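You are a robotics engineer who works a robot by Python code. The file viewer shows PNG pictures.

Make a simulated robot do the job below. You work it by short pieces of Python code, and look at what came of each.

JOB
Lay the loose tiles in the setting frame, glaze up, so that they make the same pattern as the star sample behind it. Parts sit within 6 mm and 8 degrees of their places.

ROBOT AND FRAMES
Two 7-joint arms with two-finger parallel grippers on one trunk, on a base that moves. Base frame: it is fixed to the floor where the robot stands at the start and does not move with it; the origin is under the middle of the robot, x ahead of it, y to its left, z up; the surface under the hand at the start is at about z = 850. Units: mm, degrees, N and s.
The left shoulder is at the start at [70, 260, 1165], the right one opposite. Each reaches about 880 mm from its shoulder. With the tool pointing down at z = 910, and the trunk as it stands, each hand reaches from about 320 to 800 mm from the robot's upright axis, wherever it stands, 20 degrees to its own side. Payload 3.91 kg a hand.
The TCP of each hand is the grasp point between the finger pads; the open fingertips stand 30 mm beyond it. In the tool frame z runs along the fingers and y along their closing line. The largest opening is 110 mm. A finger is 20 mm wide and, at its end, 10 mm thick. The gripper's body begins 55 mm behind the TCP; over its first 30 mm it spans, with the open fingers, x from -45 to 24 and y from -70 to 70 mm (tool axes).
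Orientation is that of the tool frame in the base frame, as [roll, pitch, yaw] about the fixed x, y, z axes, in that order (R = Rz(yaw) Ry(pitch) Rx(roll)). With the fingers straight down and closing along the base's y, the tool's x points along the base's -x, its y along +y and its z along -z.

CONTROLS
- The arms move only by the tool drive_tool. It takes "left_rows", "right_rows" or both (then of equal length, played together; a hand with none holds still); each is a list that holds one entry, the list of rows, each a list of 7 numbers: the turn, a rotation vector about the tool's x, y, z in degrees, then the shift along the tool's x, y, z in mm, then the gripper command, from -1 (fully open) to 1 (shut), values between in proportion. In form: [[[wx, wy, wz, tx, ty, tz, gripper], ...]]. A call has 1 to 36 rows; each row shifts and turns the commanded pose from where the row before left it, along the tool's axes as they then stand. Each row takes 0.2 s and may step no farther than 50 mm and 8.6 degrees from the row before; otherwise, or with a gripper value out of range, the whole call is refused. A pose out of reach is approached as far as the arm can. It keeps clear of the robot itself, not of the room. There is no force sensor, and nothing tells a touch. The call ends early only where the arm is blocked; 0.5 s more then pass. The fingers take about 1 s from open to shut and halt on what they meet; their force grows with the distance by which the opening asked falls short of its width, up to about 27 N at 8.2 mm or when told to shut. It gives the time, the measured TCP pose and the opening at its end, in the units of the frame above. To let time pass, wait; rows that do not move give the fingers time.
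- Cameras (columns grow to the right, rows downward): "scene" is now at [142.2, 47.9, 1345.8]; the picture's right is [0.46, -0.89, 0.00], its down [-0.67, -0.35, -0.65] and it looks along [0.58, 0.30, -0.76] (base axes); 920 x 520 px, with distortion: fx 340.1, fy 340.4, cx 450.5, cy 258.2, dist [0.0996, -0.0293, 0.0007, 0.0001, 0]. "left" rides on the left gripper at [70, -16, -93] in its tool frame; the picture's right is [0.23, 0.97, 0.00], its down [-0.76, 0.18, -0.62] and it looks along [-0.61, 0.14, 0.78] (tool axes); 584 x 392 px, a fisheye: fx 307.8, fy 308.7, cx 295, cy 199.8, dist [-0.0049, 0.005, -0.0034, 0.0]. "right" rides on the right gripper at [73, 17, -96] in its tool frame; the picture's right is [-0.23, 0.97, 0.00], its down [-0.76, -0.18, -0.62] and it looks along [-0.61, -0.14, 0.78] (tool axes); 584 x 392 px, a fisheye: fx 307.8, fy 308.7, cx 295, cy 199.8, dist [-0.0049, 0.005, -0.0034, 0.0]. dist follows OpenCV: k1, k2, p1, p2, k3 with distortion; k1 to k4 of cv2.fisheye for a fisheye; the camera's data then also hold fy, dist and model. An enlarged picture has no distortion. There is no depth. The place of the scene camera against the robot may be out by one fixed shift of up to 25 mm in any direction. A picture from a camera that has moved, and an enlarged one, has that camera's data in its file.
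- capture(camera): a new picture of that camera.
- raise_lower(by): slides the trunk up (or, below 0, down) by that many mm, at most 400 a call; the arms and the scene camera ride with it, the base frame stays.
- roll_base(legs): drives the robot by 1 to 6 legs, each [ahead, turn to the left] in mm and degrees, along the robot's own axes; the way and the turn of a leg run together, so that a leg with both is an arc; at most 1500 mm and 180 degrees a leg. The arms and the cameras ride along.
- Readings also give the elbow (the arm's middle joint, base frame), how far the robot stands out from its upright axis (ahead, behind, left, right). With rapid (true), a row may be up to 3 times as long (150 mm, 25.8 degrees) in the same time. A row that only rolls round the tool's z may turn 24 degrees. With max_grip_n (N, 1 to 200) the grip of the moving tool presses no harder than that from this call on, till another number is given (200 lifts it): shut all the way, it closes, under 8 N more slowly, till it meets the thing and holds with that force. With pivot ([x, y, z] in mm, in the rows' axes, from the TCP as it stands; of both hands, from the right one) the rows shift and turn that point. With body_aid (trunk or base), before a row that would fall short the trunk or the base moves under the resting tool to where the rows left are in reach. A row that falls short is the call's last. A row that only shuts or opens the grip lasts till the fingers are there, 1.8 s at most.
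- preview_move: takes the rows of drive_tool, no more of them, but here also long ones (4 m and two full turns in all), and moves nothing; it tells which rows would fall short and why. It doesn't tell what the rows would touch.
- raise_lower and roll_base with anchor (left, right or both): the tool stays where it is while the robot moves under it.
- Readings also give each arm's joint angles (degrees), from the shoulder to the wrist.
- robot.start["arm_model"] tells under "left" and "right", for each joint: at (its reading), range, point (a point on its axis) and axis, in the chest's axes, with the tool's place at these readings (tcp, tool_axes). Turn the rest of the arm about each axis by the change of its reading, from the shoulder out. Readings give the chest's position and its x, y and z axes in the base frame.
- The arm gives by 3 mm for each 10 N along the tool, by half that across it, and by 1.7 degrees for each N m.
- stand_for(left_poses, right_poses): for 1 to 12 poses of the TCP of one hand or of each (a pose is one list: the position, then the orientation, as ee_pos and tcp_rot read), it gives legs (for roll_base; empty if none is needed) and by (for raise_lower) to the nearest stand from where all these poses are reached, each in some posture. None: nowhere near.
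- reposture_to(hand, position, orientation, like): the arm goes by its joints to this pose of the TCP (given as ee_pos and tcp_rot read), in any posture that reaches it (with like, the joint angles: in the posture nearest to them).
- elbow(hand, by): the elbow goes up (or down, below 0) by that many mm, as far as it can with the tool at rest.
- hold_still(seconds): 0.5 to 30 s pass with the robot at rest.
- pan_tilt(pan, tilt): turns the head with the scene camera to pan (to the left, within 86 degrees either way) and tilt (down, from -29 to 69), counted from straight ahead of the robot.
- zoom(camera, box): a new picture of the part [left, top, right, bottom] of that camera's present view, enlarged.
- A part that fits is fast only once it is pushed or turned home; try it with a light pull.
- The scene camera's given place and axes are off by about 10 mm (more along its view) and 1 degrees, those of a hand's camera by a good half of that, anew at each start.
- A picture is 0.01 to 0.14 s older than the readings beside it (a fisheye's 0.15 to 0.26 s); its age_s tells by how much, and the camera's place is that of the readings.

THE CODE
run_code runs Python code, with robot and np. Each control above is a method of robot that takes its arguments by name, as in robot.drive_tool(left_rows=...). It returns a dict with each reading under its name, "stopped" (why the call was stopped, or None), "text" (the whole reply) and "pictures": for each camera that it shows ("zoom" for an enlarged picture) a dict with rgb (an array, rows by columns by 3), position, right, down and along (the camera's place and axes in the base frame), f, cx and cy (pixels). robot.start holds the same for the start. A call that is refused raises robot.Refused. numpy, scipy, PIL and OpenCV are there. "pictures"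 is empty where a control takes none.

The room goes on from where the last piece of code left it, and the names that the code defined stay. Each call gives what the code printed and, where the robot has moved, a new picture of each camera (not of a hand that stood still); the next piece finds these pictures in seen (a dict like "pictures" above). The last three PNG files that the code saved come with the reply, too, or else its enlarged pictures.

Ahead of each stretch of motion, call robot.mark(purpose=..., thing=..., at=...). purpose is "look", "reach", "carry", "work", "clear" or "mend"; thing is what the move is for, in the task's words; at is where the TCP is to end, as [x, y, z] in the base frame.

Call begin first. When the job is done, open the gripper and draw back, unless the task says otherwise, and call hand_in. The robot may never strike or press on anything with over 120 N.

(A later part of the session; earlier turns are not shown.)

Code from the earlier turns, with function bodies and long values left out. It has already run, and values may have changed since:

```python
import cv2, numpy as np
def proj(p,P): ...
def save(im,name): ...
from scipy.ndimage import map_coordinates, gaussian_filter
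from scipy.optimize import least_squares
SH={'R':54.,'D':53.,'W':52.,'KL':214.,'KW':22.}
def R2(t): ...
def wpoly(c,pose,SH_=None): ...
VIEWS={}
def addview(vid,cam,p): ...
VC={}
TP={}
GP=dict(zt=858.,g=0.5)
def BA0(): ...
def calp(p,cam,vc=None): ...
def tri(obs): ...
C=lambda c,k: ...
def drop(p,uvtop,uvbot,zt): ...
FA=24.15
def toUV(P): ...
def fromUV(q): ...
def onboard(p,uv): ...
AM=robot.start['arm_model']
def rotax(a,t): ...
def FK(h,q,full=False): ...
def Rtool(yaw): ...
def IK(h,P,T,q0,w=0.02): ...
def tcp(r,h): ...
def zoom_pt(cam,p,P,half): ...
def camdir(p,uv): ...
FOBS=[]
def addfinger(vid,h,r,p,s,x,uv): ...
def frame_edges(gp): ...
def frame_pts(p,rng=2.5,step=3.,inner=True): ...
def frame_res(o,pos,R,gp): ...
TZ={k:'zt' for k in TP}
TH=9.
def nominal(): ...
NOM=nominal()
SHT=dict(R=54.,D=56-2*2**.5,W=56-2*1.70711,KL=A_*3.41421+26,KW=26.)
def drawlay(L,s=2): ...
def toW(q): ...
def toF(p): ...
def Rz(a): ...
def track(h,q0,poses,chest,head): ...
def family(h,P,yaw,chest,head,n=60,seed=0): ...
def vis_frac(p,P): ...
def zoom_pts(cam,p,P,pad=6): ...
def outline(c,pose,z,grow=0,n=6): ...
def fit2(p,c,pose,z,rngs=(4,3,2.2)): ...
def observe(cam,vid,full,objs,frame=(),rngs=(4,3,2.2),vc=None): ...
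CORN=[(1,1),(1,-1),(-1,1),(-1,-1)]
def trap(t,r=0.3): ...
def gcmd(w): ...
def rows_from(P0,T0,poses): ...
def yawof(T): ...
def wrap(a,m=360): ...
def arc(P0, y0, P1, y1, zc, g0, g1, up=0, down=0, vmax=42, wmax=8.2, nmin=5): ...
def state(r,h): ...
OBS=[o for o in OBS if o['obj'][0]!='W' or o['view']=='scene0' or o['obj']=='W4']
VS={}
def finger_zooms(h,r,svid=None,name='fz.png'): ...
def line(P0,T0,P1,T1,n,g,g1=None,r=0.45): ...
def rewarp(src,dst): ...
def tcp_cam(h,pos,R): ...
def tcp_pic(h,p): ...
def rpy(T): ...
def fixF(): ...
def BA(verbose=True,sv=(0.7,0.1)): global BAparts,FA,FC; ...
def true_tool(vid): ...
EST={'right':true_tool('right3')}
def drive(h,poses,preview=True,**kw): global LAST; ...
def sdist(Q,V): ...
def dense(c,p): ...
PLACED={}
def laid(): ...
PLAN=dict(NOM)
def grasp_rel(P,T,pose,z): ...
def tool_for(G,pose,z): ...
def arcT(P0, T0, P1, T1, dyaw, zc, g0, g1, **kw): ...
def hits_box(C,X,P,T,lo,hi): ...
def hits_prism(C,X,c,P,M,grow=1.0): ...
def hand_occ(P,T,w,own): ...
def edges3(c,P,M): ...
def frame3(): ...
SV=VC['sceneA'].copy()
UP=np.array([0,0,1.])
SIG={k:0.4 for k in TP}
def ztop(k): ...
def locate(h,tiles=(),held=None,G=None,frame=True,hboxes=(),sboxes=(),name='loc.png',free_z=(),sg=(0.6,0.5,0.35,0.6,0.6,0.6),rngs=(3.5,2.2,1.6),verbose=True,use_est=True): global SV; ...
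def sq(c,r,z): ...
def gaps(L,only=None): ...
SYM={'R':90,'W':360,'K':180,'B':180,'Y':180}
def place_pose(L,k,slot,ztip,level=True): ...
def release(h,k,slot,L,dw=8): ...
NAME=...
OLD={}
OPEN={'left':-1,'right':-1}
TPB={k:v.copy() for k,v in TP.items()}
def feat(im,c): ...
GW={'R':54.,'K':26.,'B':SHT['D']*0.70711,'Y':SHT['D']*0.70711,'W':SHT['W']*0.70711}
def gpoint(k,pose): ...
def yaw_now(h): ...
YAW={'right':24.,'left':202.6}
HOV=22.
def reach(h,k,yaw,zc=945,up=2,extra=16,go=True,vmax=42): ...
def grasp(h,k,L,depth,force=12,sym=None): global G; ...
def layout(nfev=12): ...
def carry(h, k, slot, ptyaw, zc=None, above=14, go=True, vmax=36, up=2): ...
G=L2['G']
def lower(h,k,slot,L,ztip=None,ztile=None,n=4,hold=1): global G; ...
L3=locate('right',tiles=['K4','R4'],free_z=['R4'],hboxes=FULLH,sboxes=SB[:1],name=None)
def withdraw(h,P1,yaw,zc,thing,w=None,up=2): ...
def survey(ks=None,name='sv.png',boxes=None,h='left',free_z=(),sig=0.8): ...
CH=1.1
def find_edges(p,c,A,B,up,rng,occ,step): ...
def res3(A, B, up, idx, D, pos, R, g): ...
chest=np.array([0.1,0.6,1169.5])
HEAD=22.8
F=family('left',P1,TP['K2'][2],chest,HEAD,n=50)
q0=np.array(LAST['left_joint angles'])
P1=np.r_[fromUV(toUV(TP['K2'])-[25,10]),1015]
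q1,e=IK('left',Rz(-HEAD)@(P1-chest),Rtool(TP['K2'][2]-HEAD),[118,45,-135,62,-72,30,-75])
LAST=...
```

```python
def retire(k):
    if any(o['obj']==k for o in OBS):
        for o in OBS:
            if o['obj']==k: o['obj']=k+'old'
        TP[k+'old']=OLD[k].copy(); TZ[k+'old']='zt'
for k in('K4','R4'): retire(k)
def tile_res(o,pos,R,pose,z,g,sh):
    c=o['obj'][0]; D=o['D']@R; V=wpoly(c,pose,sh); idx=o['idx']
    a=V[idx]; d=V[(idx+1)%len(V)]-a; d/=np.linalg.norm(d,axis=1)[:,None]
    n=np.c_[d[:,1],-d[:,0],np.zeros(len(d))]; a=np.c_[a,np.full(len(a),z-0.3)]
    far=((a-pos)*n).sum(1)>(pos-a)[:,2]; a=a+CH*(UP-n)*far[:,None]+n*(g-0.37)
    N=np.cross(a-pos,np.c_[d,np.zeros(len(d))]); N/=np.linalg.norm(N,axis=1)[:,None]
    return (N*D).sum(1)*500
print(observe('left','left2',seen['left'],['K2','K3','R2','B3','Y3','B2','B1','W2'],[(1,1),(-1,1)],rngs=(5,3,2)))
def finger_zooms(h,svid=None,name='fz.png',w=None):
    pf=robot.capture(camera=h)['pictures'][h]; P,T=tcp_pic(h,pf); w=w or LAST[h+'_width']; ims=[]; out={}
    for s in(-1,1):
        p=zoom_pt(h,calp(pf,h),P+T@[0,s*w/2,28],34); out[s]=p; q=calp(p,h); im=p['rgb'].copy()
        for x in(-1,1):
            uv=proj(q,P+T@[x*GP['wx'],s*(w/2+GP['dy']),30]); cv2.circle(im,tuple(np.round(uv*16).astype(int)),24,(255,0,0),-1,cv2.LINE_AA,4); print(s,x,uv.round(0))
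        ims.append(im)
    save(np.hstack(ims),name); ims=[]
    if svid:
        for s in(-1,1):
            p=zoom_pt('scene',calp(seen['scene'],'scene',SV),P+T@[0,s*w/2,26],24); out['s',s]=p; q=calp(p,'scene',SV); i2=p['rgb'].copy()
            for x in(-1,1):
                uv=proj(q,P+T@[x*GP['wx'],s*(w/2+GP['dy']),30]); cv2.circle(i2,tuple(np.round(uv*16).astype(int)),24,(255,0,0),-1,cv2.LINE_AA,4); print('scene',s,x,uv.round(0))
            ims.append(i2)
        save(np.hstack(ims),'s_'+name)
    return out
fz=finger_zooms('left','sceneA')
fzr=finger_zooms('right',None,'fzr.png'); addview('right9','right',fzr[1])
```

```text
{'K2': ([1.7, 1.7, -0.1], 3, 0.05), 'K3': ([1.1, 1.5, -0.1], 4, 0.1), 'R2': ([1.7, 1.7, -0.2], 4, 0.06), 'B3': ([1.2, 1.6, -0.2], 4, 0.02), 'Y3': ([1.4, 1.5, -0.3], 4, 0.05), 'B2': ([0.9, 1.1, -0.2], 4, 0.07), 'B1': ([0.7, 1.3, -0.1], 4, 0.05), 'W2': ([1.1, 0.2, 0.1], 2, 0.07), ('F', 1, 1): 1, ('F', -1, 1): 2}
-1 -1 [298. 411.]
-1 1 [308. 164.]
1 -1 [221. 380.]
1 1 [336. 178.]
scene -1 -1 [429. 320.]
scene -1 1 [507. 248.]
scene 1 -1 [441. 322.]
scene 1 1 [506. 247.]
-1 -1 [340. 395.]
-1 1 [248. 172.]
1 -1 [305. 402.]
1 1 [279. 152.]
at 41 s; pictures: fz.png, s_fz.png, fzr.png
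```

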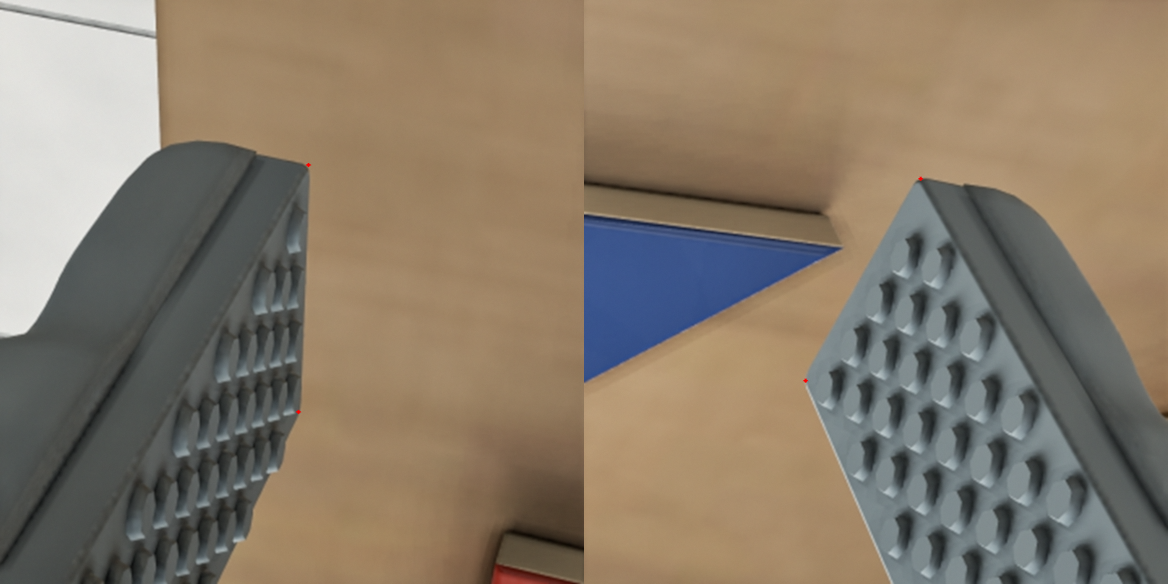

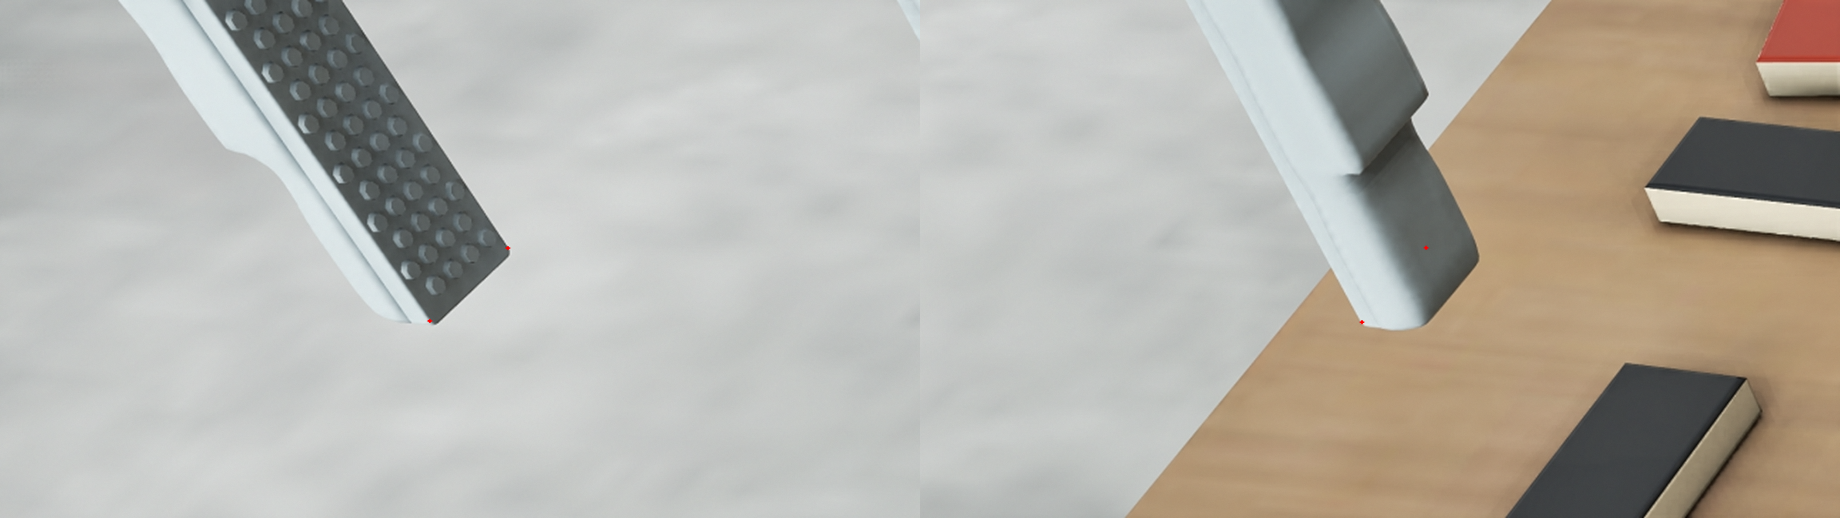

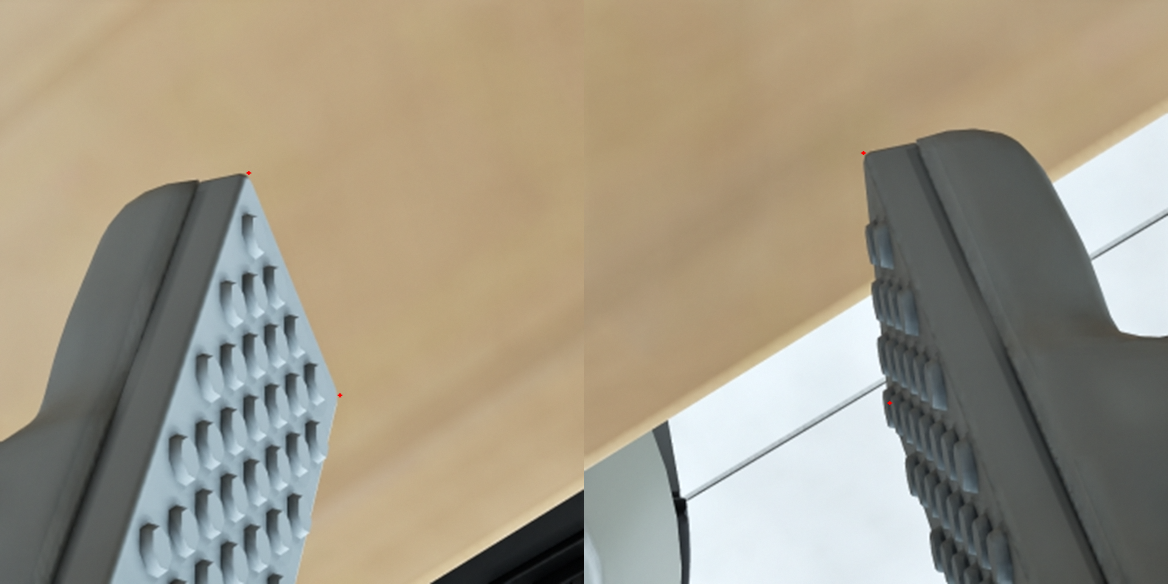

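```python
def addf(vid,hv,h,p,s,x,uv):
    v=VIEWS[hv]; P,T=tcp_cam(h,v['pos'],v['R']); FOBS.append(dict(view=vid,h=h,P=P,T=T,w=min(110.,LAST[h+'_width']),s=s,x=x,D=camdir(p,uv)[0],own=VIEWS[vid]['cam']==h,j='j_0',hv=hv))
for o in FOBS: o['w']=110. if o['w']>109 else o['w']
for s,x,uv in [(-1,1,(309,165)),(-1,-1,(299,412)),(1,1,(336,176)),(1,-1,(221,381))]: addf('left2','left2','left',fz[s],s,x,uv)
for s,x,uv in [(-1,1,(247,172)),(-1,-1,(338,396)),(1,1,(279.5,153))]: addf('right9','right9','right',fzr[s],s,x,uv)
VS['sceneA2']=(8,1.); VC['sceneA2']=SV.copy()
print(observe('scene','sceneA2',seen['scene'],['K2','R2','R1','B3','Y3','W4','B4','Y2','B1','R3','Y1'],CORN,rngs=(3,2.2),vc=SV))
for s,x,uv in [(-1,-1,(434,326)),(-1,1,(511,253)),(1,-1,(443,326))]: addf('sceneA2','left2','left',fz['s',s],s,x,uv)
keep={k:toF(TP[k]) for k in PLACED.values()}; zf0=GP['zf']-GP['zt']
BA(); print({v:VC[v].round(2) for v in VC})
print([ (o['view'],o['h'][0],o['s'],o['x'],a.round(1).tolist()) for o,a in zip(FOBS,BAparts[len(OBS):])])
```

```text
{'K2': ([-0.1, -0.2, 0.0], 4, 0.1), 'R2': ([-0.1, -0.3, -0.1], 4, 0.15), 'R1': ([-0.3, -0.4, 0.0], 4, 0.15), 'B3': ([-0.1, -0.2, -0.1], 4, 0.13), 'Y3': ([-0.0, -0.5, 0.0], 4, 0.14), 'W4': ([0.4, 0.1, -0.2], 2, 0.01), 'B4': ([-0.1, -0.1, 0.0], 4, 0.07), 'Y2': ([-0.2, -0.3, 0.0], 4, 0.15), 'B1': ([-0.3, -0.2, 0.2], 4, 0.13), 'R3': ([-0.2, -0.0, 0.0], 4, 0.11), 'Y1': ([-0.2, 0.5, 0.4], 3, 0.18), ('F', 1, 1): 2, ('F', 1, -1): 2, ('F', -1, 1): 2, ('F', -1, -1): 2}
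rms 0.47 {'zt': (859.46, 0.34), 'g': (13.06, 5565.79), 'fx': (462.47, 0.3), 'fy': (163.78, 0.3), 'fa': (24.14, 0.05), 'fin': (124.39, 0.14), 'fout': (144.21, 0.15), 'zr': (867.6, 0.39), 'dy': (1.02, 0.07), 'wx': (9.73, 0.04), 'zf': (862.46, 0.61), 'j_0': (0.01, 0.05)} {'R': 28.83, 'D': 17.61, 'W': 10.7, 'KL': 192.03, 'KW': 0.78}
scene [-17.56 -14.21  -3.3   -0.13  -1.61   1.02] [0.84 0.78 0.86 0.1  0.1  0.1 ]
right [-1.46  1.78 -7.47 -0.33  0.04  0.09] [0.16 0.19 0.24 0.06 0.06 0.05]
left [ -7.04  -1.32 -17.95   0.11   0.25  -0.11] [0.21 0.19 0.22 0.06 0.06 0.05]
worst [('right3', 'K4old', 3.0)]
{'scene0': array([-0.02,  0.05,  0.01,  0.03,  0.02,  0.01]), 'right0': array([ 0.14, -0.82, -1.38, -0.01, -0.09,  0.02]), 'left0': array([-0.13,  0.6 ,  0.2 , -0.02,  0.03,  0.03]), 'right1': array([ 0.04,  0.37, -0.36,  0.05, -0.02, -0.01]), 'left1': array([ 0.24,  1.03, -0.61, -0.11,  0.01, -0.05]), 'sceneA': array([ 1.08, -0.25,  0.69,  0.03,  0.02,  0.01]), 'right2': array([-0.67,  0.3 ,  1.32, -0.04, -0.06,  0.03]), 'right3': array([ 0.9 , -0.57,  0.28,  0.03, -0.05, -0.03]), 'sceneA2': array([ 1.21, -0.27,  0.8 ,  0.03,  0.01,  0.  ]), 'left2': array([-0.52, -0.96,  0.52, -0.07, -0.03, -0.06]), 'right9': array([ 0.,  0.,  0., -0., -0., -0.])}
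[('left0', 'l', -1, 1, [-0.2, -0.2, -0.1]), ('left0', 'l', 1, 1, [0.3, 0.4, 0.4]), ('left0', 'l', 1, -1, [-0.3, -0.0, -0.3]), ('right0', 'r', -1, 1, [0.7, 0.9, -0.1]), ('right0', 'r', -1, -1, [-0.1, 1.2, -0.7]), ('right0', 'r', 1, 1, [-0.9, -0.6, -0.6]), ('right0', 'r', 1, -1, [2.2, -1.1, 1.3]), ('scene0', 'l', -1, 1, [-0.2, -1.2, -1.5]), ('scene0', 'l', 1, 1, [-0.2, 0.5, 0.7]), ('scene0', 'l', 1, -1, [-0.1, 0.2, 0.2]), ('scene0', 'r', -1, 1, [-0.2, -0.2, -0.2]), ('scene0', 'r', -1, -1, [0.3, 0.1, 0.4]), ('scene0', 'r', 1, 1, [-0.4, 0.9, -0.3]), ('right2', 'r', -1, 1, [-0.0, 0.2, 0.0]), ('right2', 'r', -1, -1, [-0.1, 0.5, 0.1]), ('right2', 'r', 1, 1, [-0.1, 0.1, 0.0]), ('sceneA', 'r', -1, -1, [-0.0, 0.9, -0.2]), ('sceneA', 'r', 1, -1, [0.5, -0.1, 0.6]), ('sceneA', 'r', 1, 1, [0.9, 0.6, 0.9]), ('right3', 'r', -1, 1, [0.0, 0.1, 0.0]), ('right3', 'r', -1, -1, [0.3, 0.9, -0.1]), ('right3', 'r', 1, 1, [-0.3, -0.6, 0.3]), ('sceneA', 'r', -1, -1, [0.0, 0.1, -0.0]), ('sceneA', 'r', 1, -1, [0.9, -0.2, 1.0]), ('sceneA', 'r', 1, 1, [0.6, -0.1, 0.6]), ('left2', 'l', -1, 1, [0.3, 0.1, -0.2]), ('left2', 'l', -1, -1, [0.2, 0.0, -0.1]), ('left2', 'l', 1, 1, [-0.5, -0.2, 0.3]), ('left2', 'l', 1, -1, [0.2, 0.3, -0.3]), ('right9', 'r', -1, 1, [-0.4, -0.3, 0.1]), ('right9', 'r', -1, -1, [0.2, -0.6, -0.3]), ('right9', 'r', 1, 1, [0.3, 0.2, -0.2]), ('sceneA2', 'l', -1, -1, [-0.8, 0.7, 0.8]), ('sceneA2', 'l', -1, 1, [-0.6, 0.6, 0.7]), ('sceneA2', 'l', 1, -1, [-0.2, 0.3, 0.2])]
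at 41 s; pictures: 286_zoom.png, 287_zoom.png, 288_zoom.png
```

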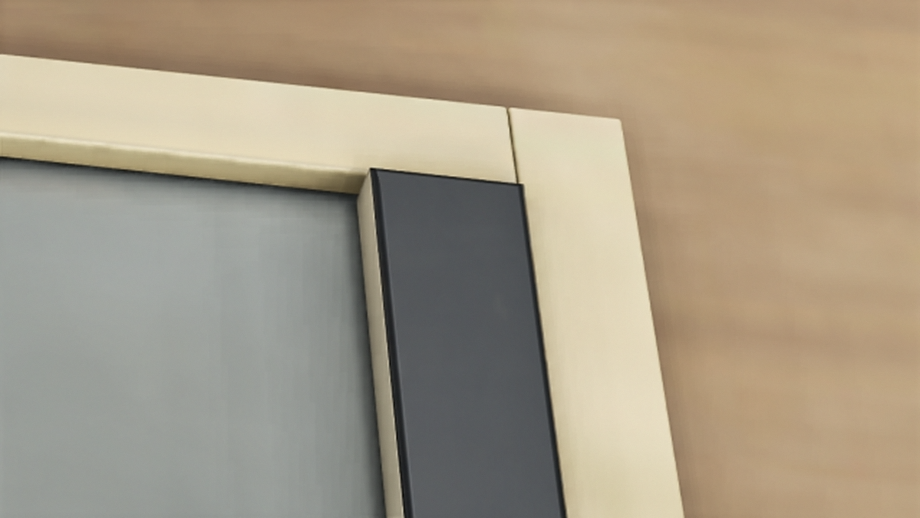

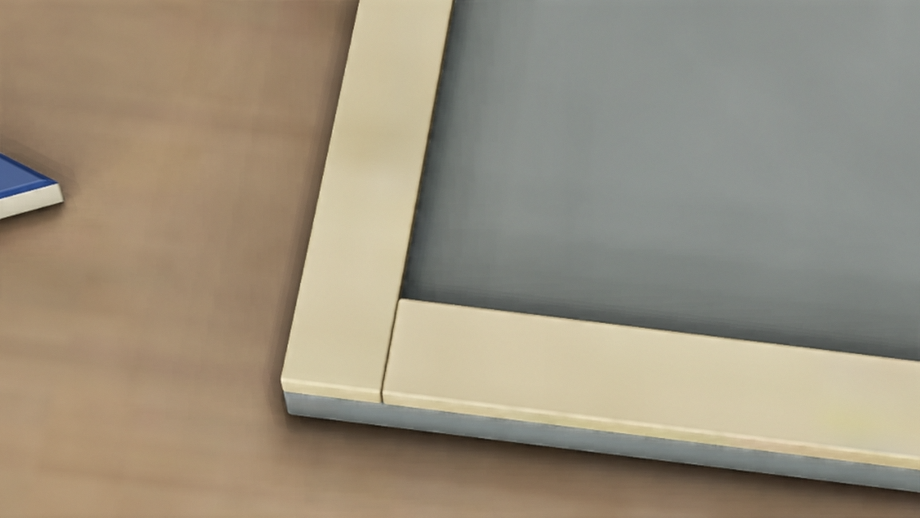

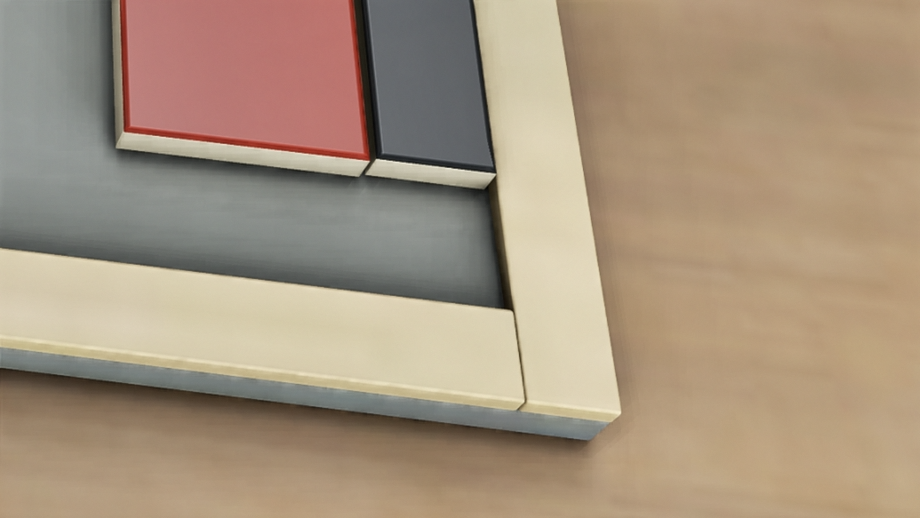

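```python
GP['g']=0.37; b=0.08
SH.update(R=54+2*b,D=SHT['D']+2*b*1.414,W=SHT['W']+b*3.414,KL=SHT['KL']+2*b,KW=26+2*b)
SV=VC['sceneA2'].copy(); GP['zf']=GP['zt']+2.8
for k,v in keep.items(): TP[k]=toW(v)
EST['left']=true_tool('left2'); YAW['left']=22.5; print(EST['left'][0],rpy(EST['left'][1]))
P0,T0=EST['left']; P1=np.r_[TP['K2'][:2],GP['zt']+30+HOV]; OPEN['left']=gcmd(42)
poses=line(P0,T0,P1,Rtool(TP['K2'][2]),7,-1,gcmd(42)); poses.append(poses[-1])
robot.mark(purpose='reach',thing='black border tile',at=[float(x) for x in P1-[0,0,26]])
drive('left',poses)
def near(k,r=170): return [j for j in TPB if j!=k and TZ[j]=='zt' and np.linalg.norm(TP[j][:2]-TP[k][:2])<r+(80 if j[0]=='K' else 0)]
def look_pick(h,k,scene=True,name='loc.png'):
    SIG[k]=0.6; ns=near(k); pf=calp(robot.capture(camera=h)['pictures'][h],h); P,T=EST[h]; oc=hand_occ(P,T,LAST[h+'_width'],True); vs=[]
    for j in ns:
        X=outline(j[0],TP[j],GP['zt']); fr=(vis_frac(pf,X)&~oc(pf['position'],X)).mean()
        if fr>0.6: vs.append((np.linalg.norm(TP[j][:2]-P[:2]),j))
    vs=[j for _,j in sorted(vs)[:2]]
    if k[0]=='K':
        X=outline('K',TP[k],GP['zt'],10,12); x=(X-P)@T[:,0]; hb=[X[(x>20)],X[(x<35)&(x>-75)]]
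    else: hb=[outline(k[0],TP[k],GP['zt'],10)]
    hb+=[outline(j[0],TP[j],GP['zt'],8) for j in vs]
    return locate(h,tiles=[k]+vs,frame=False,hboxes=hb,name=name)
L=look_pick('left','K2')
```

```text
[ 355.16619127  682.94243853 1015.29895668] [179.76   0.18  22.57]
8 rows; left pos [373.1 705.2 911.4] rot [179.9, 0.0, 22.4] w 41.7 q [104.8, 37.6, -132.4, 54.6, -68.6, 28.4, -72.3] t 43.3 stopped None err [-0.7  1.3 -0.1] [-0.09 -0.04 -0.01]
tool [374.41 704.66 911.97] [-180.      0.03   22.26] vs est [0.63 0.74 0.5 ] [-0.01  0.03 -0.15] sd [0.32 0.36 0.33 0.07 0.09 0.08]
{'K2': ([-0.05, 0.13, -0.02, 0.03], 0.57), 'B2': ([0.15, 0.17, -0.1, 0.03], 0.3), 'K3': ([-0.07, 0.09, -0.02, -0.04], 0.35)}
edges [('l', 'K2', 2, 0.09), ('l', 'K2', 2, 0.09), ('l', 'B2', 4, 0.14), ('l', 'B2', 2, 0.11), ('l', 'K3', 3, 0.16)]
at 43 s; pictures: scene, left, loc.png
```

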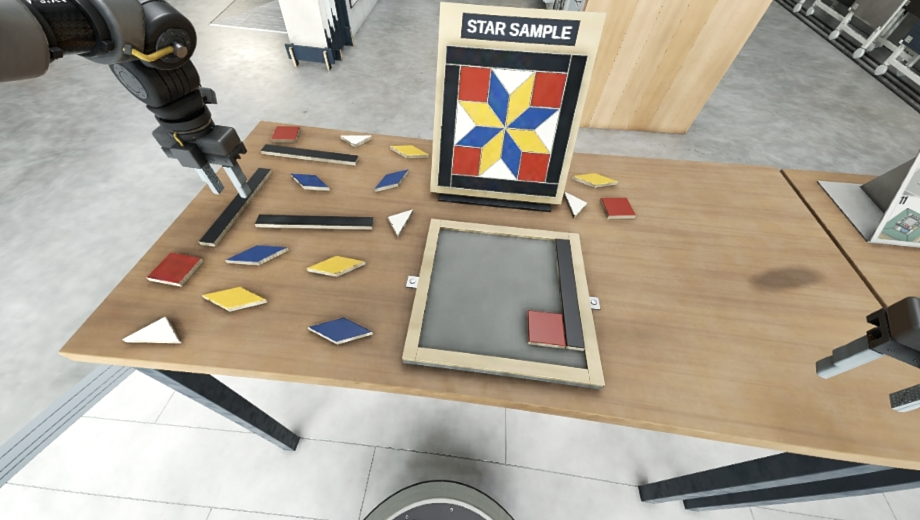

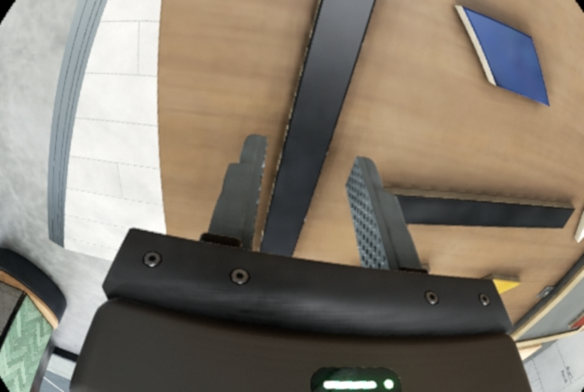

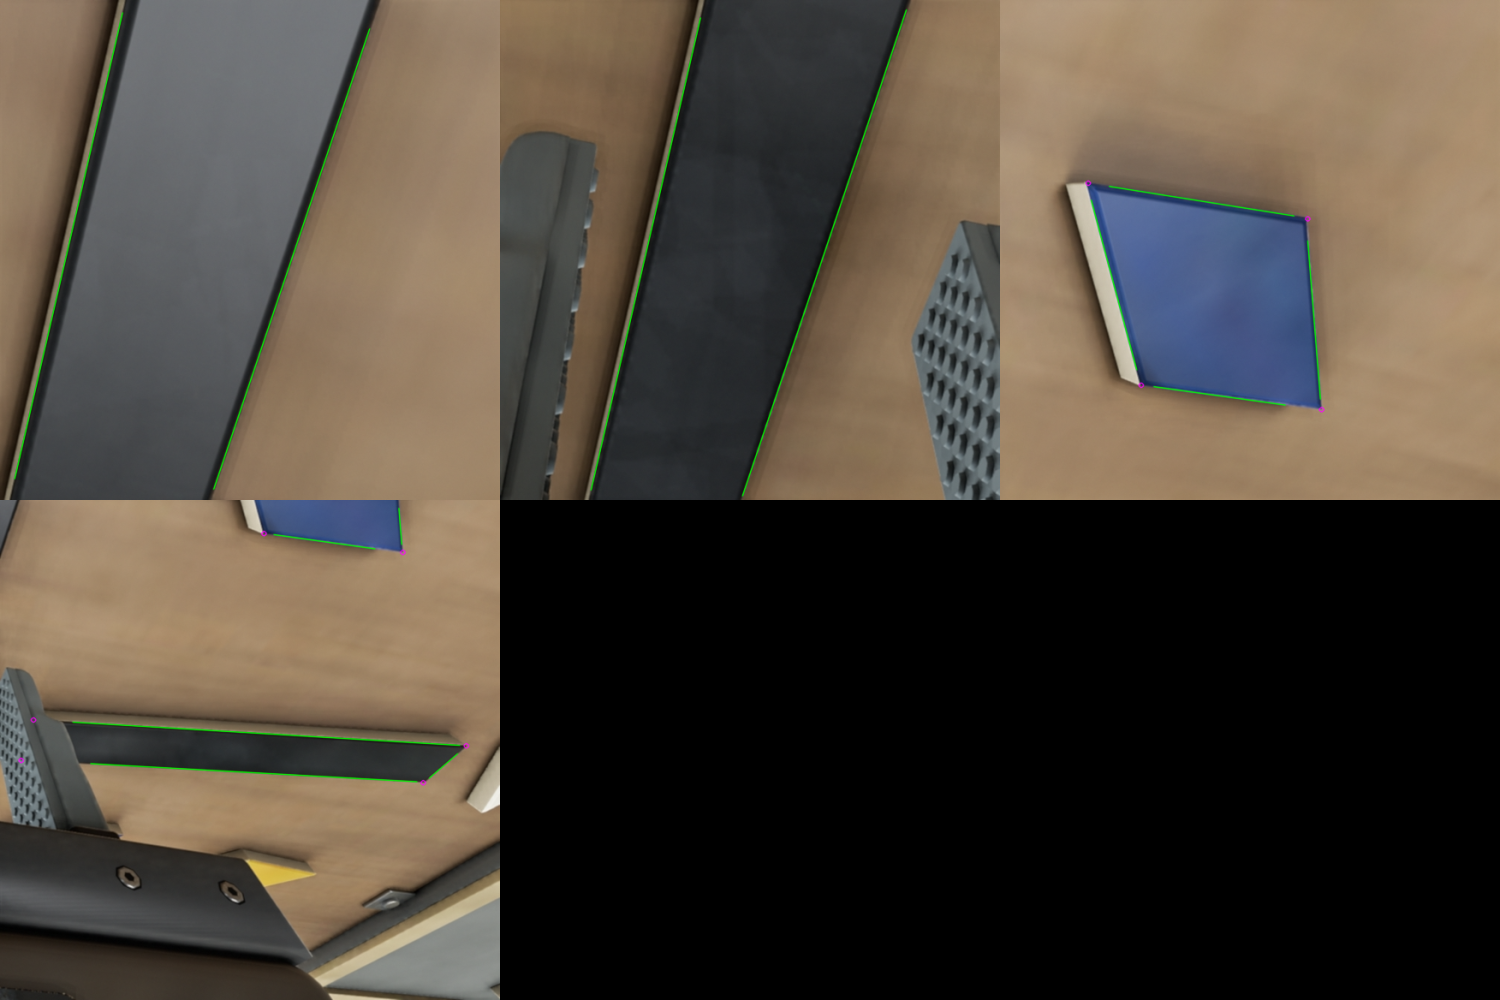

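```python
def look_held(h,k,name='held.png'):
    global G
    P,T=EST[h]; X=outline(k[0],TP[k],GP['zt'],8,12)
    if k[0]=='K': x=(X-P)@T[:,0]; hb=[X[(x>20)],X[(x<35)&(x>-75)]]
    else: hb=[X]
    H=locate(h,held=k,G=G,frame=False,hboxes=hb,sg=(1,.8,.7,.4,.4,.8),name=name,verbose=False)
    print('held d',H['x'][12:18].round(2),'depth',round(30-H['G']['o'][2],2),'edges',sum(len(o[2])//2 for o in H['obs'])); G=H['G']; return H
def look_place(h,k,slot,scene=True,name='loc.png',sg=(.5,.4,.4,.6,.6,.5),verbose=True):
    P,T=EST[h]; pf=calp(robot.capture(camera=h)['pictures'][h],h); z0=GP['zf']+TH
    def W(x0,x1,y0,y1): return np.array([np.r_[(P+T@[x,y,0])[:2],z0] for x in(x0,x1) for y in(y0,y1)])
    hb=[W(-45,45,-45,45),W(25,100,-40,40),W(-30,70,35,120),W(-30,70,-120,-35),W(-60,40,110,230),W(-60,40,-230,-110)]
    hb=[b for b in hb if np.abs(toUV(b.mean(0))).max()<160]
    sb=[sq((-100,110),55,865),sq((100,100),55,865),sq((-100,-100),55,865),sq((100,-100),55,865)] if scene else []
    if scene and k[0]=='K':
        c=PLAN[slot]; sb+=[sq(c[:2]+R2(c[2])@[s*95,0],38,z0+8) for s in(-1,1)]
    return locate(h,tiles=list(PLACED.values()),held=k,G=G,hboxes=hb,sboxes=sb,name=name,sg=sg,verbose=verbose)
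layout()
grasp('left','K2',L,4.1); H=look_held('left','K2')
assert abs(LAST['left_width']-26)<1.5
carry('left','K2','K@90',FA,vmax=40)
L=look_place('left','K2','K@90'); print(PLAN['K@90'])
```

```text
6 rows; left pos [373.  704.1 884.1] rot [179.9, 0.1, 22.5] w 26.3 q [100.7, 38.1, -128.4, 53.1, -68.7, 25.4, -73.3] t 45.6 stopped None err [-0.7  0.1 -1.3] [-0.13  0.05  0.11]
width 26.3 expected 26.0
held d [-0.   -0.1  -0.51 -0.07  0.14 -0.2 ] depth 4.61 edges 3
20 rows; left pos [405.3 258.2 907.6] rot [-180.0, 0.1, 24.1] w 26.4 q [103.9, 10.9, -109.8, 106.6, -69.9, 8.4, 6.1] t 49.7 stopped None err [-0.1 -0.4 -3.1] [-0.05 -0.06  0.18]
tool [404.62 257.98 907.76] [-179.89    0.2    23.86] vs est [-0.82 -0.63 -2.89] [ 0.    0.07 -0.06] sd [0.26 0.18 0.27 0.07 0.07 0.06]
scene d [ 0.22  0.06  0.01  0.01 -0.02 -0.01]
held d [ 0.25 -0.1  -0.17 -0.08  0.05  0.08] sd [0.29 0.07 0.29 0.51 0.27 0.07] uv [-14.12 109.86] ang -0.16 bottom above floor 11.29 tilt [0.02 0.05] depth 4.79
{'K4': ([0.09, -0.06, 0.03, -0.04], 0.15), 'R4': ([-0.08, -0.11, -0.02, 0.08], 0.14)}
edges [('l', 'K2', 2, 0.07), ('l', 'F', 1, 0.07), ('l', 'K2', 2, 0.05), ('l', 'F', 1, 0.11), ('l', 'K4', 1, 0.07), ('l', 'R4', 2, 0.03), ('l', 'K2', 1, 0.03), ('l', 'K4', 2, 0.26), ('l', 'R4', 3, 0.59), ('l', 'F', 1, 0.08), ('s', 'K2', 3, 0.11), ('s', 'F', 2, 0.08), ('s', 'K4', 3, 0.07), ('s', 'R4', 4, 0.08), ('s', 'F', 2, 0.06), ('s', 'K4', 3, 0.05), ('s', 'F', 2, 0.11), ('s', 'K2', 3, 0.11), ('s', 'F', 2, 0.11)]
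[-13.33148395 109.99742493 179.97830445]
at 50 s; pictures: scene, left, held.png
```

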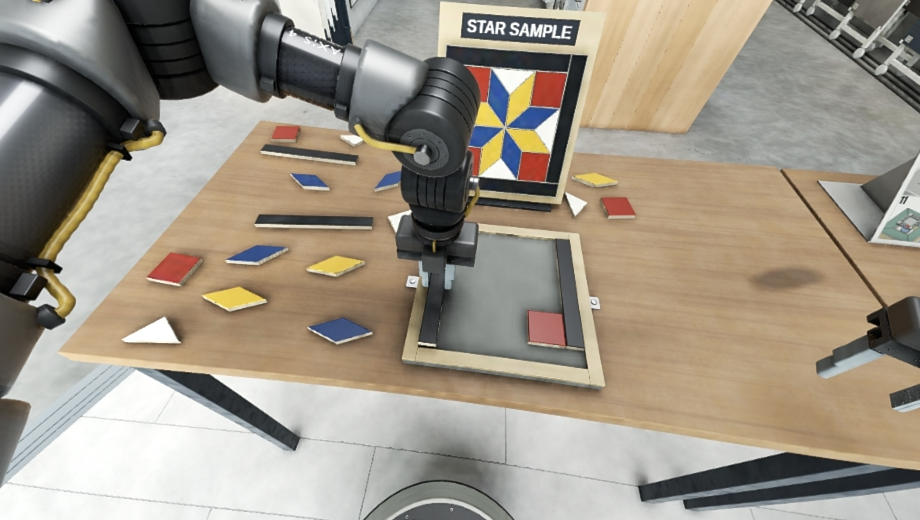

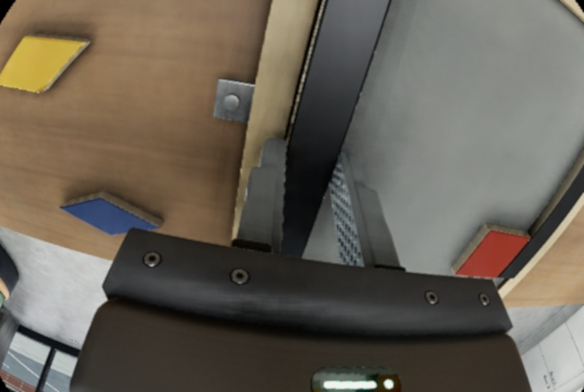

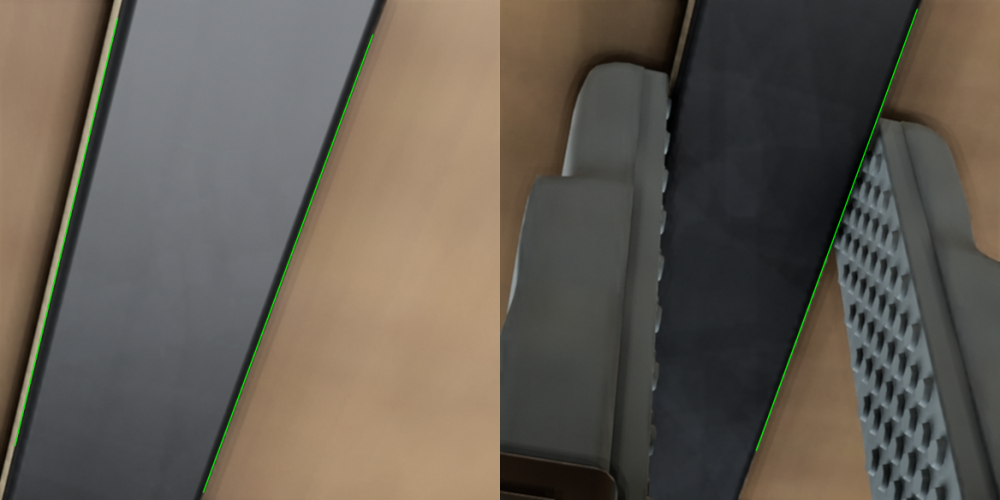

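```python
lower('left','K2','K@90',L,ztip=868.7)
L=look_place('left','K2','K@90',name='loc2.png',sg=(.3,.2,.3,.4,.3,.3))
def check(L,k,slot):
    Pk,M=L['O'][k]; q=toF(np.r_[Pk[:2],yawof(M)]); Ls={s:toF(L['tiles'][j][0]) if j in L['tiles'] else toF(TP[j]) for s,j in PLACED.items()}; Ls[slot]=q
    e=q-PLAN[slot]; e[2]=wrap(e[2],SYM[k[0]]); g={(a if a!=slot else b):round(float(v.min()),1) for (a,b),v in gaps(Ls,[slot]).items()}
    print('off plan',e.round(2),'gaps',g,'tip over tile tops',round(L['P'][2]-30-GP['zf']-TH,2),'underside',round(Pk[2]-TH-GP['zf'],2)); return e,min(g.values(),default=9)
check(L,'K2','K@90')
```

```text
5 rows; left pos [405.8 259.  898.8] rot [-180.0, 0.1, 24.1] w 26.4 q [102.9, 10.9, -110.3, 106.1, -69.5, 7.4, 5.6] t 50.8 stopped None err [0.5 0.6 0.1] [-0.06 -0.14  0.1 ]
tool [405.46 259.16 898.96] [-179.97    0.12   23.81] vs est [0.18 0.74 0.26] [-0.04 -0.11 -0.19] sd [0.23 0.17 0.26 0.07 0.07 0.06]
scene d [ 0.29  0.03 -0.13 -0.   -0.01  0.01]
held d [-0.17  0.02  0.09  0.05  0.03  0.01] sd [0.23 0.07 0.23 0.37 0.21 0.06] uv [-12.99 110.54] ang -0.22 bottom above floor 2.4 tilt [-0.11  0.08] depth 4.7
{'K4': ([0.07, -0.05, 0.01, -0.08], 0.15), 'R4': ([-0.13, -0.05, -0.05, 0.09], 0.14)}
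edges [('l', 'K2', 2, 0.08), ('l', 'F', 1, 0.07), ('l', 'K2', 2, 0.06), ('l', 'F', 1, 0.07), ('l', 'K4', 2, 0.2), ('l', 'R4', 3, 0.53), ('l', 'K2', 1, 0.03), ('l', 'K4', 2, 0.23), ('l', 'R4', 3, 0.52), ('l', 'F', 1, 0.03), ('s', 'K2', 3, 0.14), ('s', 'F', 2, 0.12), ('s', 'F', 1, 0.03), ('s', 'K4', 3, 0.08), ('s', 'R4', 4, 0.08), ('s', 'F', 2, 0.1), ('s', 'K4', 3, 0.05), ('s', 'F', 2, 0.12), ('s', 'K2', 3, 0.11), ('s', 'F', 2, 0.09)]
off plan [ 0.34  0.55 -0.2 ] gaps {'rim': 0.5} tip over tile tops -2.3 underside 2.4
at 51 s; pictures: scene, left
```

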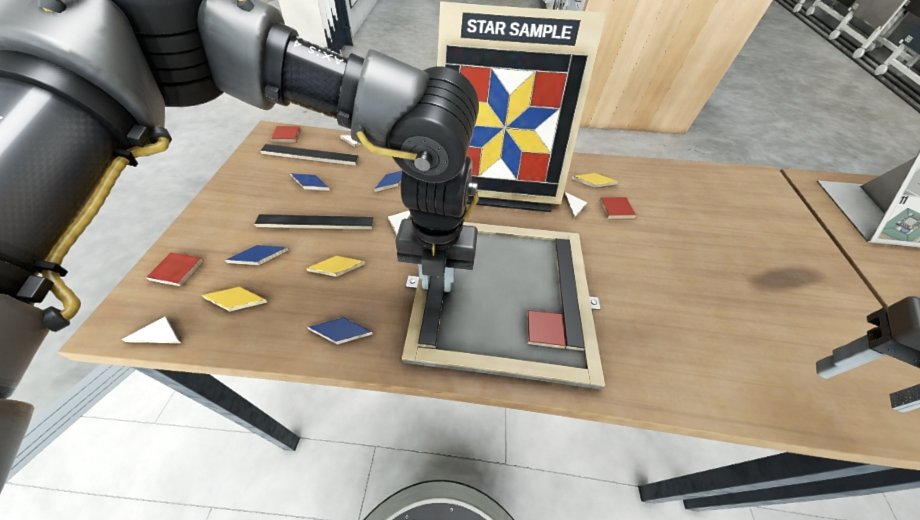

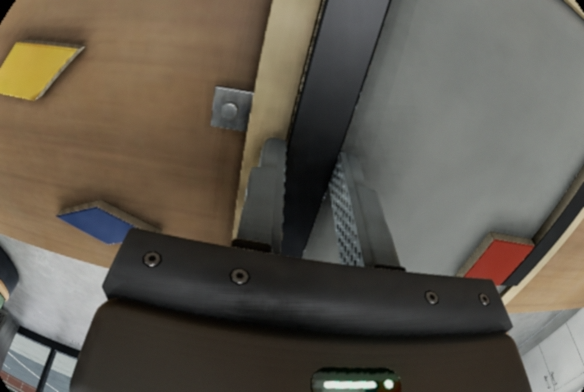

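```python
def done(h,k,slot,L):
    EST[h]=(L['P'],L['T'])
    for j,(p,dz,sd) in L['tiles'].items():
        if sd[:2].max()<0.3: TP[j]=p; SIG[j]=0.25
    release(h,k,slot,L); retire(k); SIG[k]=0.7
done('left','K2','K@90',L)
RG=np.array(AM['left']['range'])
def margin(h,uv,z,stand,q0):
    c=np.r_[fromUV(stand[:2]),1169.3+stand[3]]; hd=FA+stand[2]; P=Rz(-hd)@(np.r_[fromUV(uv),z]-c)
    def f(q):
        p,t=FK(h,np.r_[q,0]); m=np.minimum(q-RG[:6,0],RG[:6,1]-q)
        return np.r_[p-P,300*t[:2,2],np.exp(-m/6)]
    r=least_squares(f,q0,max_nfev=40); q=r.x; m=np.minimum(q-RG[:6,0],RG[:6,1]-q); m[3]=min(m[3],q[3]-15)
    y=yawof(FK(h,np.r_[q,0])[1])+hd
    return (m.min() if np.linalg.norm(r.fun[:5])<2 else -99),q,y
def evalstand(stand,Ls,Rs,show=True):
    out={}
    for h,ks in(('left',Ls),('right',Rs)):
        for k in ks:
            uv=toUV(TP[k]) if k in TP else NOM[k][:2]
            rs=[margin(h,uv,z,stand,[105,20,-118,90,-70,12]) for z in(885,935)]; out[h[0]+k]=(round(min(r[0] for r in rs)),round(rs[0][2]))
    if show: print(stand,out)
    return out
LB=['R1','W1','Y1','K1','B1','B2','W2','K@0','Y@67','B@22','B@112','B@292','W@90','W@270','W@0','R@45']; RB=['Y4','W3','R3','Y@337','W@0','W@270','R@315']
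for stand in ([-290,90,-8,0],[-300,70,-10,0],[-310,90,-14,0],[-280,60,-8,0],[-290,90,-8,50]): evalstand(stand,LB,RB)
evalstand([*toUV([0,0]),HEAD-FA,0],['K3','B3','B4','Y2','Y3','R2','W4','W2','K@180','B@112','B@202','B@292','Y@157','Y@247','R@135','W@180','W@270'],[])
```

```text
1 rows; left pos [406.  258.8 898.7] rot [-180.0, 0.1, 24.1] w 34.1 q [102.9, 10.8, -110.3, 106.1, -69.5, 7.4, 5.6] t 51.6 stopped None err [ 0.5 -0.4 -0.3] [-0.02 -0.03  0.29]
[-290, 90, -8, 0] {'lR1': (12, 93), 'lW1': (16, 69), 'lY1': (19, 52), 'lK1': (15, 68), 'lB1': (22, 33), 'lB2': (15, 51), 'lW2': (14, 6), 'lK@0': (17, -6), 'lY@67': (15, -26), 'lB@22': (14, -19), 'lB@112': (11, -35), 'lB@292': (5, -18), 'lW@90': (7, -32), 'lW@270': (0, -18), 'lW@0': (14, -11), 'lR@45': (19, -16), 'rY4': (19, -21), 'rW3': (23, 1), 'rR3': (21, -10), 'rY@337': (13, 49), 'rW@0': (21, 44), 'rW@270': (-1, 51), 'rR@315': (13, 40)}
[-300, 70, -10, 0] {'lR1': (11, 99), 'lW1': (15, 73), 'lY1': (19, 54), 'lK1': (14, 72), 'lB1': (20, 36), 'lB2': (13, 55), 'lW2': (12, 9), 'lK@0': (21, -7), 'lY@67': (11, -27), 'lB@22': (19, -20), 'lB@112': (7, -36), 'lB@292': (9, -21), 'lW@90': (4, -31), 'lW@270': (4, -21), 'lW@0': (18, -12), 'lR@45': (15, -16), 'rY4': (18, -23), 'rW3': (23, 0), 'rR3': (21, -10), 'rY@337': (19, 46), 'rW@0': (19, 41), 'rW@270': (4, 51), 'rR@315': (18, 39)}
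[-310, 90, -14, 0] {'lR1': (11, 95), 'lW1': (15, 70), 'lY1': (18, 52), 'lK1': (13, 70), 'lB1': (20, 33), 'lB2': (12, 53), 'lW2': (12, 6), 'lK@0': (23, -8), 'lY@67': (12, -28), 'lB@22': (20, -21), 'lB@112': (8, -37), 'lB@292': (11, -21), 'lW@90': (5, -33), 'lW@270': (6, -21), 'lW@0': (20, -14), 'lR@45': (16, -18), 'rY4': (9, -36), 'rW3': (22, -7), 'rR3': (21, -17), 'rY@337': (21, 39), 'rW@0': (18, 34), 'rW@270': (8, 43), 'rR@315': (23, 32)}
[-280, 60, -8, 0] {'lR1': (11, 97), 'lW1': (16, 71), 'lY1': (19, 52), 'lK1': (14, 72), 'lB1': (21, 34), 'lB2': (13, 55), 'lW2': (10, 7), 'lK@0': (20, -9), 'lY@67': (9, -30), 'lB@22': (17, -22), 'lB@112': (4, -40), 'lB@292': (7, -23), 'lW@90': (2, -34), 'lW@270': (2, -24), 'lW@0': (17, -15), 'lR@45': (12, -18), 'rY4': (20, -15), 'rW3': (24, 6), 'rR3': (22, -5), 'rY@337': (14, 53), 'rW@0': (19, 47), 'rW@270': (0, 57), 'rR@315': (13, 46)}
[-290, 90, -8, 50] {'lR1': (15, 94), 'lW1': (19, 70), 'lY1': (21, 54), 'lK1': (18, 70), 'lB1': (22, 35), 'lB2': (17, 53), 'lW2': (16, 9), 'lK@0': (16, -3), 'lY@67': (14, -23), 'lB@22': (14, -16), 'lB@112': (10, -32), 'lB@292': (4, -15), 'lW@90': (9, -29), 'lW@270': (0, -14), 'lW@0': (13, -8), 'lR@45': (20, -13), 'rY4': (20, -23), 'rW3': (23, -1), 'rR3': (22, -12), 'rY@337': (15, 46), 'rW@0': (22, 41), 'rW@270': (1, 50), 'rR@315': (15, 38)}
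[np.float64(-489.01188225753356), np.float64(39.665375907971914), np.float64(-1.3383953509499094), 0] {'lK3': (18, 64), 'lB3': (15, 63), 'lB4': (6, 12), 'lY2': (21, 40), 'lY3': (13, 52), 'lR2': (9, 81), 'lW4': (3, 65), 'lW2': (20, 52), 'lK@180': (13, -4), 'lB@112': (22, 12), 'lB@202': (14, 9), 'lB@292': (9, 25), 'lY@157': (19, 7), 'lY@247': (10, 16), 'lR@135': (24, 4), 'lW@180': (16, 2), 'lW@270': (5, 25)}
at 52 s; pictures: scene, left
```

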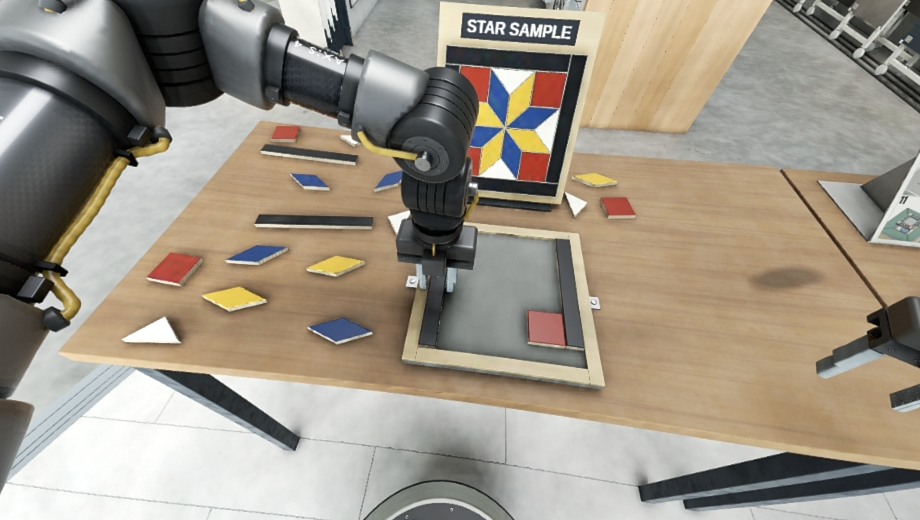

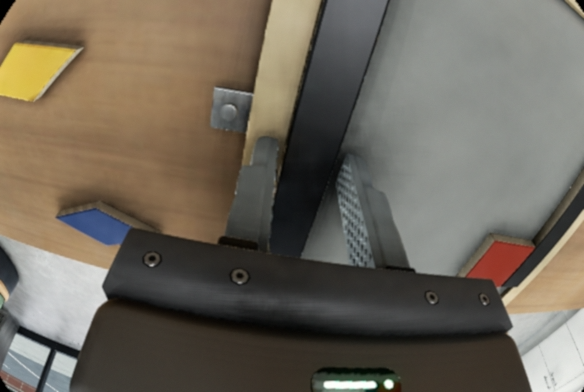

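```python
def finger_clear(slot,yawuv,shift,dw=8,L=None):
    L=L or laid(); k=slot[0]; c=gpoint(slot,PLAN[slot])+R2(yawuv)@[shift,0]; w=GW[k]/2; out=[]
    for s in(-1,1):
        F=np.array([[10,w],[10,w+10.5+dw/2],[-10,w+10.5+dw/2],[-10,w]],float); F=(F if s>0 else -F)@R2(yawuv).T+c
        Fd=np.concatenate([F[i]+(F[(i+1)%4]-F[i])*np.linspace(0,1,12)[:,None] for i in range(4)])
        out.append(min([(round(float(sdist(Fd,wpoly(j[0],p,SHT)).min()),1),j) for j,p in L.items() if j!=slot]))
    return out
SHIFT=0.
_gp=gpoint
def reach(h,k,yaw,zc=945,up=2,extra=16,go=True,vmax=42,shift=0.):
    global SHIFT
    P0,T0=EST[h]; y0=yaw_now(h); P1=np.r_[gpoint(k,TP[k])+R2(yaw)@[shift,0],GP['zt']+30+HOV]; g=gcmd(GW[k[0]]+extra)
    poses=arcT(P0,T0,P1,Rtool(yaw),yaw-y0,zc,OPEN[h],g,up=up,down=1,vmax=vmax); poses.append(poses[-1])
    # the fingers change their opening only once they are clear of the laid tiles
    poses=[(Q,U,OPEN[h] if i<up else gg) for i,(Q,U,gg) in enumerate(poses)]
    if not go: return poses
    robot.mark(purpose='reach',thing=NAME[k[0]],at=[float(x) for x in P1-[0,0,HOV+4]])
    drive(h,poses); YAW[h]=yaw; OPEN[h]=g; SHIFT=shift
def grasp(h,k,L,depth,force=12):
    global G
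    EST[h]=(L['P'],L['T']); TP[k]=L['tiles'][k][0]; y0=yaw_now(h)
    offs={'R':[0,90],'K':[0],'W':[90],'B':[22.5,-22.5],'Y':[22.5,-22.5]}[k[0]]
    yaw=y0+min((wrap(TP[k][2]+o-y0,180) for o in offs),key=abs); assert abs(yaw-y0)<4
    P1=np.r_[gpoint(k,TP[k])+R2(yaw)@[SHIFT,0],GP['zt']+30-depth]; T1=Rtool(yaw)
    poses=line(*EST[h],P1,T1,4,OPEN[h]); poses+=[poses[-1],(P1,T1,1.0)]
    robot.mark(purpose='reach',thing=NAME[k[0]],at=[float(x) for x in P1])
    drive(h,poses,preview=False,max_grip_n=force); OPEN[h]=1.0; YAW[h]=yaw
    G=grasp_rel(P1,T1,TP[k],GP['zt']); print('width',LAST[h+'_width'],'expected',round(GW[k[0]],1))
reach('left','K3',TP['K3'][2])
S=survey(name=None); layout(); print({s:(PLAN[s]-NOM[s]).round(1).tolist() for s in NOM})
L=look_pick('left','K3')
```

```text
19 rows; left pos [413.9 546.5 912.8] rot [179.8, -0.2, 121.5] w 41.1 q [105.2, 34.6, -119.0, 81.5, -71.7, 15.0, 54.9] t 55.7 stopped None err [-1.9  1.5  1.3] [ 0.27 -0.07  0.31]
K4 K@270 off nominal [ 0.18 -0.79 -0.17] moved [-0.07 -0.01  0.01] dz -0.01 sd [0.2  0.16 0.07 0.12] edges 6
R4 R@225 off nominal [-0.43 -0.49  0.14] moved [ 0.04 -0.07  0.03] dz 0.02 sd [0.18 0.16 0.15 0.12] edges 7
K2 K@90 off nominal [ 0.99  1.15 -0.07] moved [-0.1   0.18  0.15] dz 0.03 sd [0.19 0.16 0.07 0.12] edges 6
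{'B@22': [-0.8, 0.3, 0.0], 'Y@67': [0.2, 1.8, -0.0], 'B@112': [-0.1, -0.3, -0.2], 'Y@157': [-1.4, 0.6, -0.2], 'B@202': [0.8, 0.0, 0.1], 'Y@247': [-0.1, -1.4, 0.0], 'B@292': [0.1, 0.6, -0.2], 'Y@337': [1.4, -0.3, -0.2], 'R@45': [0.5, 0.8, -0.1], 'W@0': [0.5, 1.1, -0.1], 'K@0': [0.4, -0.9, -0.0], 'R@135': [-0.3, 1.1, -0.2], 'W@90': [-1.0, 1.3, -0.1], 'K@90': [1.0, 1.1, -0.1], 'R@225': [-0.4, -0.5, 0.1], 'W@180': [-0.5, -0.9, -0.1], 'K@180': [-0.3, 1.0, 0.0], 'R@315': [0.3, -0.9, -0.2], 'W@270': [1.0, -0.9, -0.2], 'K@270': [0.2, -0.8, -0.2]}
tool [415.23 545.08 912.81] [179.76  -0.24 121.32] vs est [-0.56  0.06  1.35] [ 0.33 -0.08  0.13] sd [0.29 0.32 0.25 0.08 0.09 0.08]
{'K3': ([-0.19, -0.11, -0.03, -0.02], 0.53), 'Y2': ([-0.06, -0.02, -0.01, 0.04], 0.33), 'B2': ([0.08, 0.07, -0.1, -0.0], 0.32)}
edges [('l', 'K3', 2, 0.09), ('l', 'K3', 2, 0.28), ('l', 'Y2', 4, 0.26), ('l', 'B2', 4, 0.05)]
at 56 s; pictures: scene, left, loc.png
```

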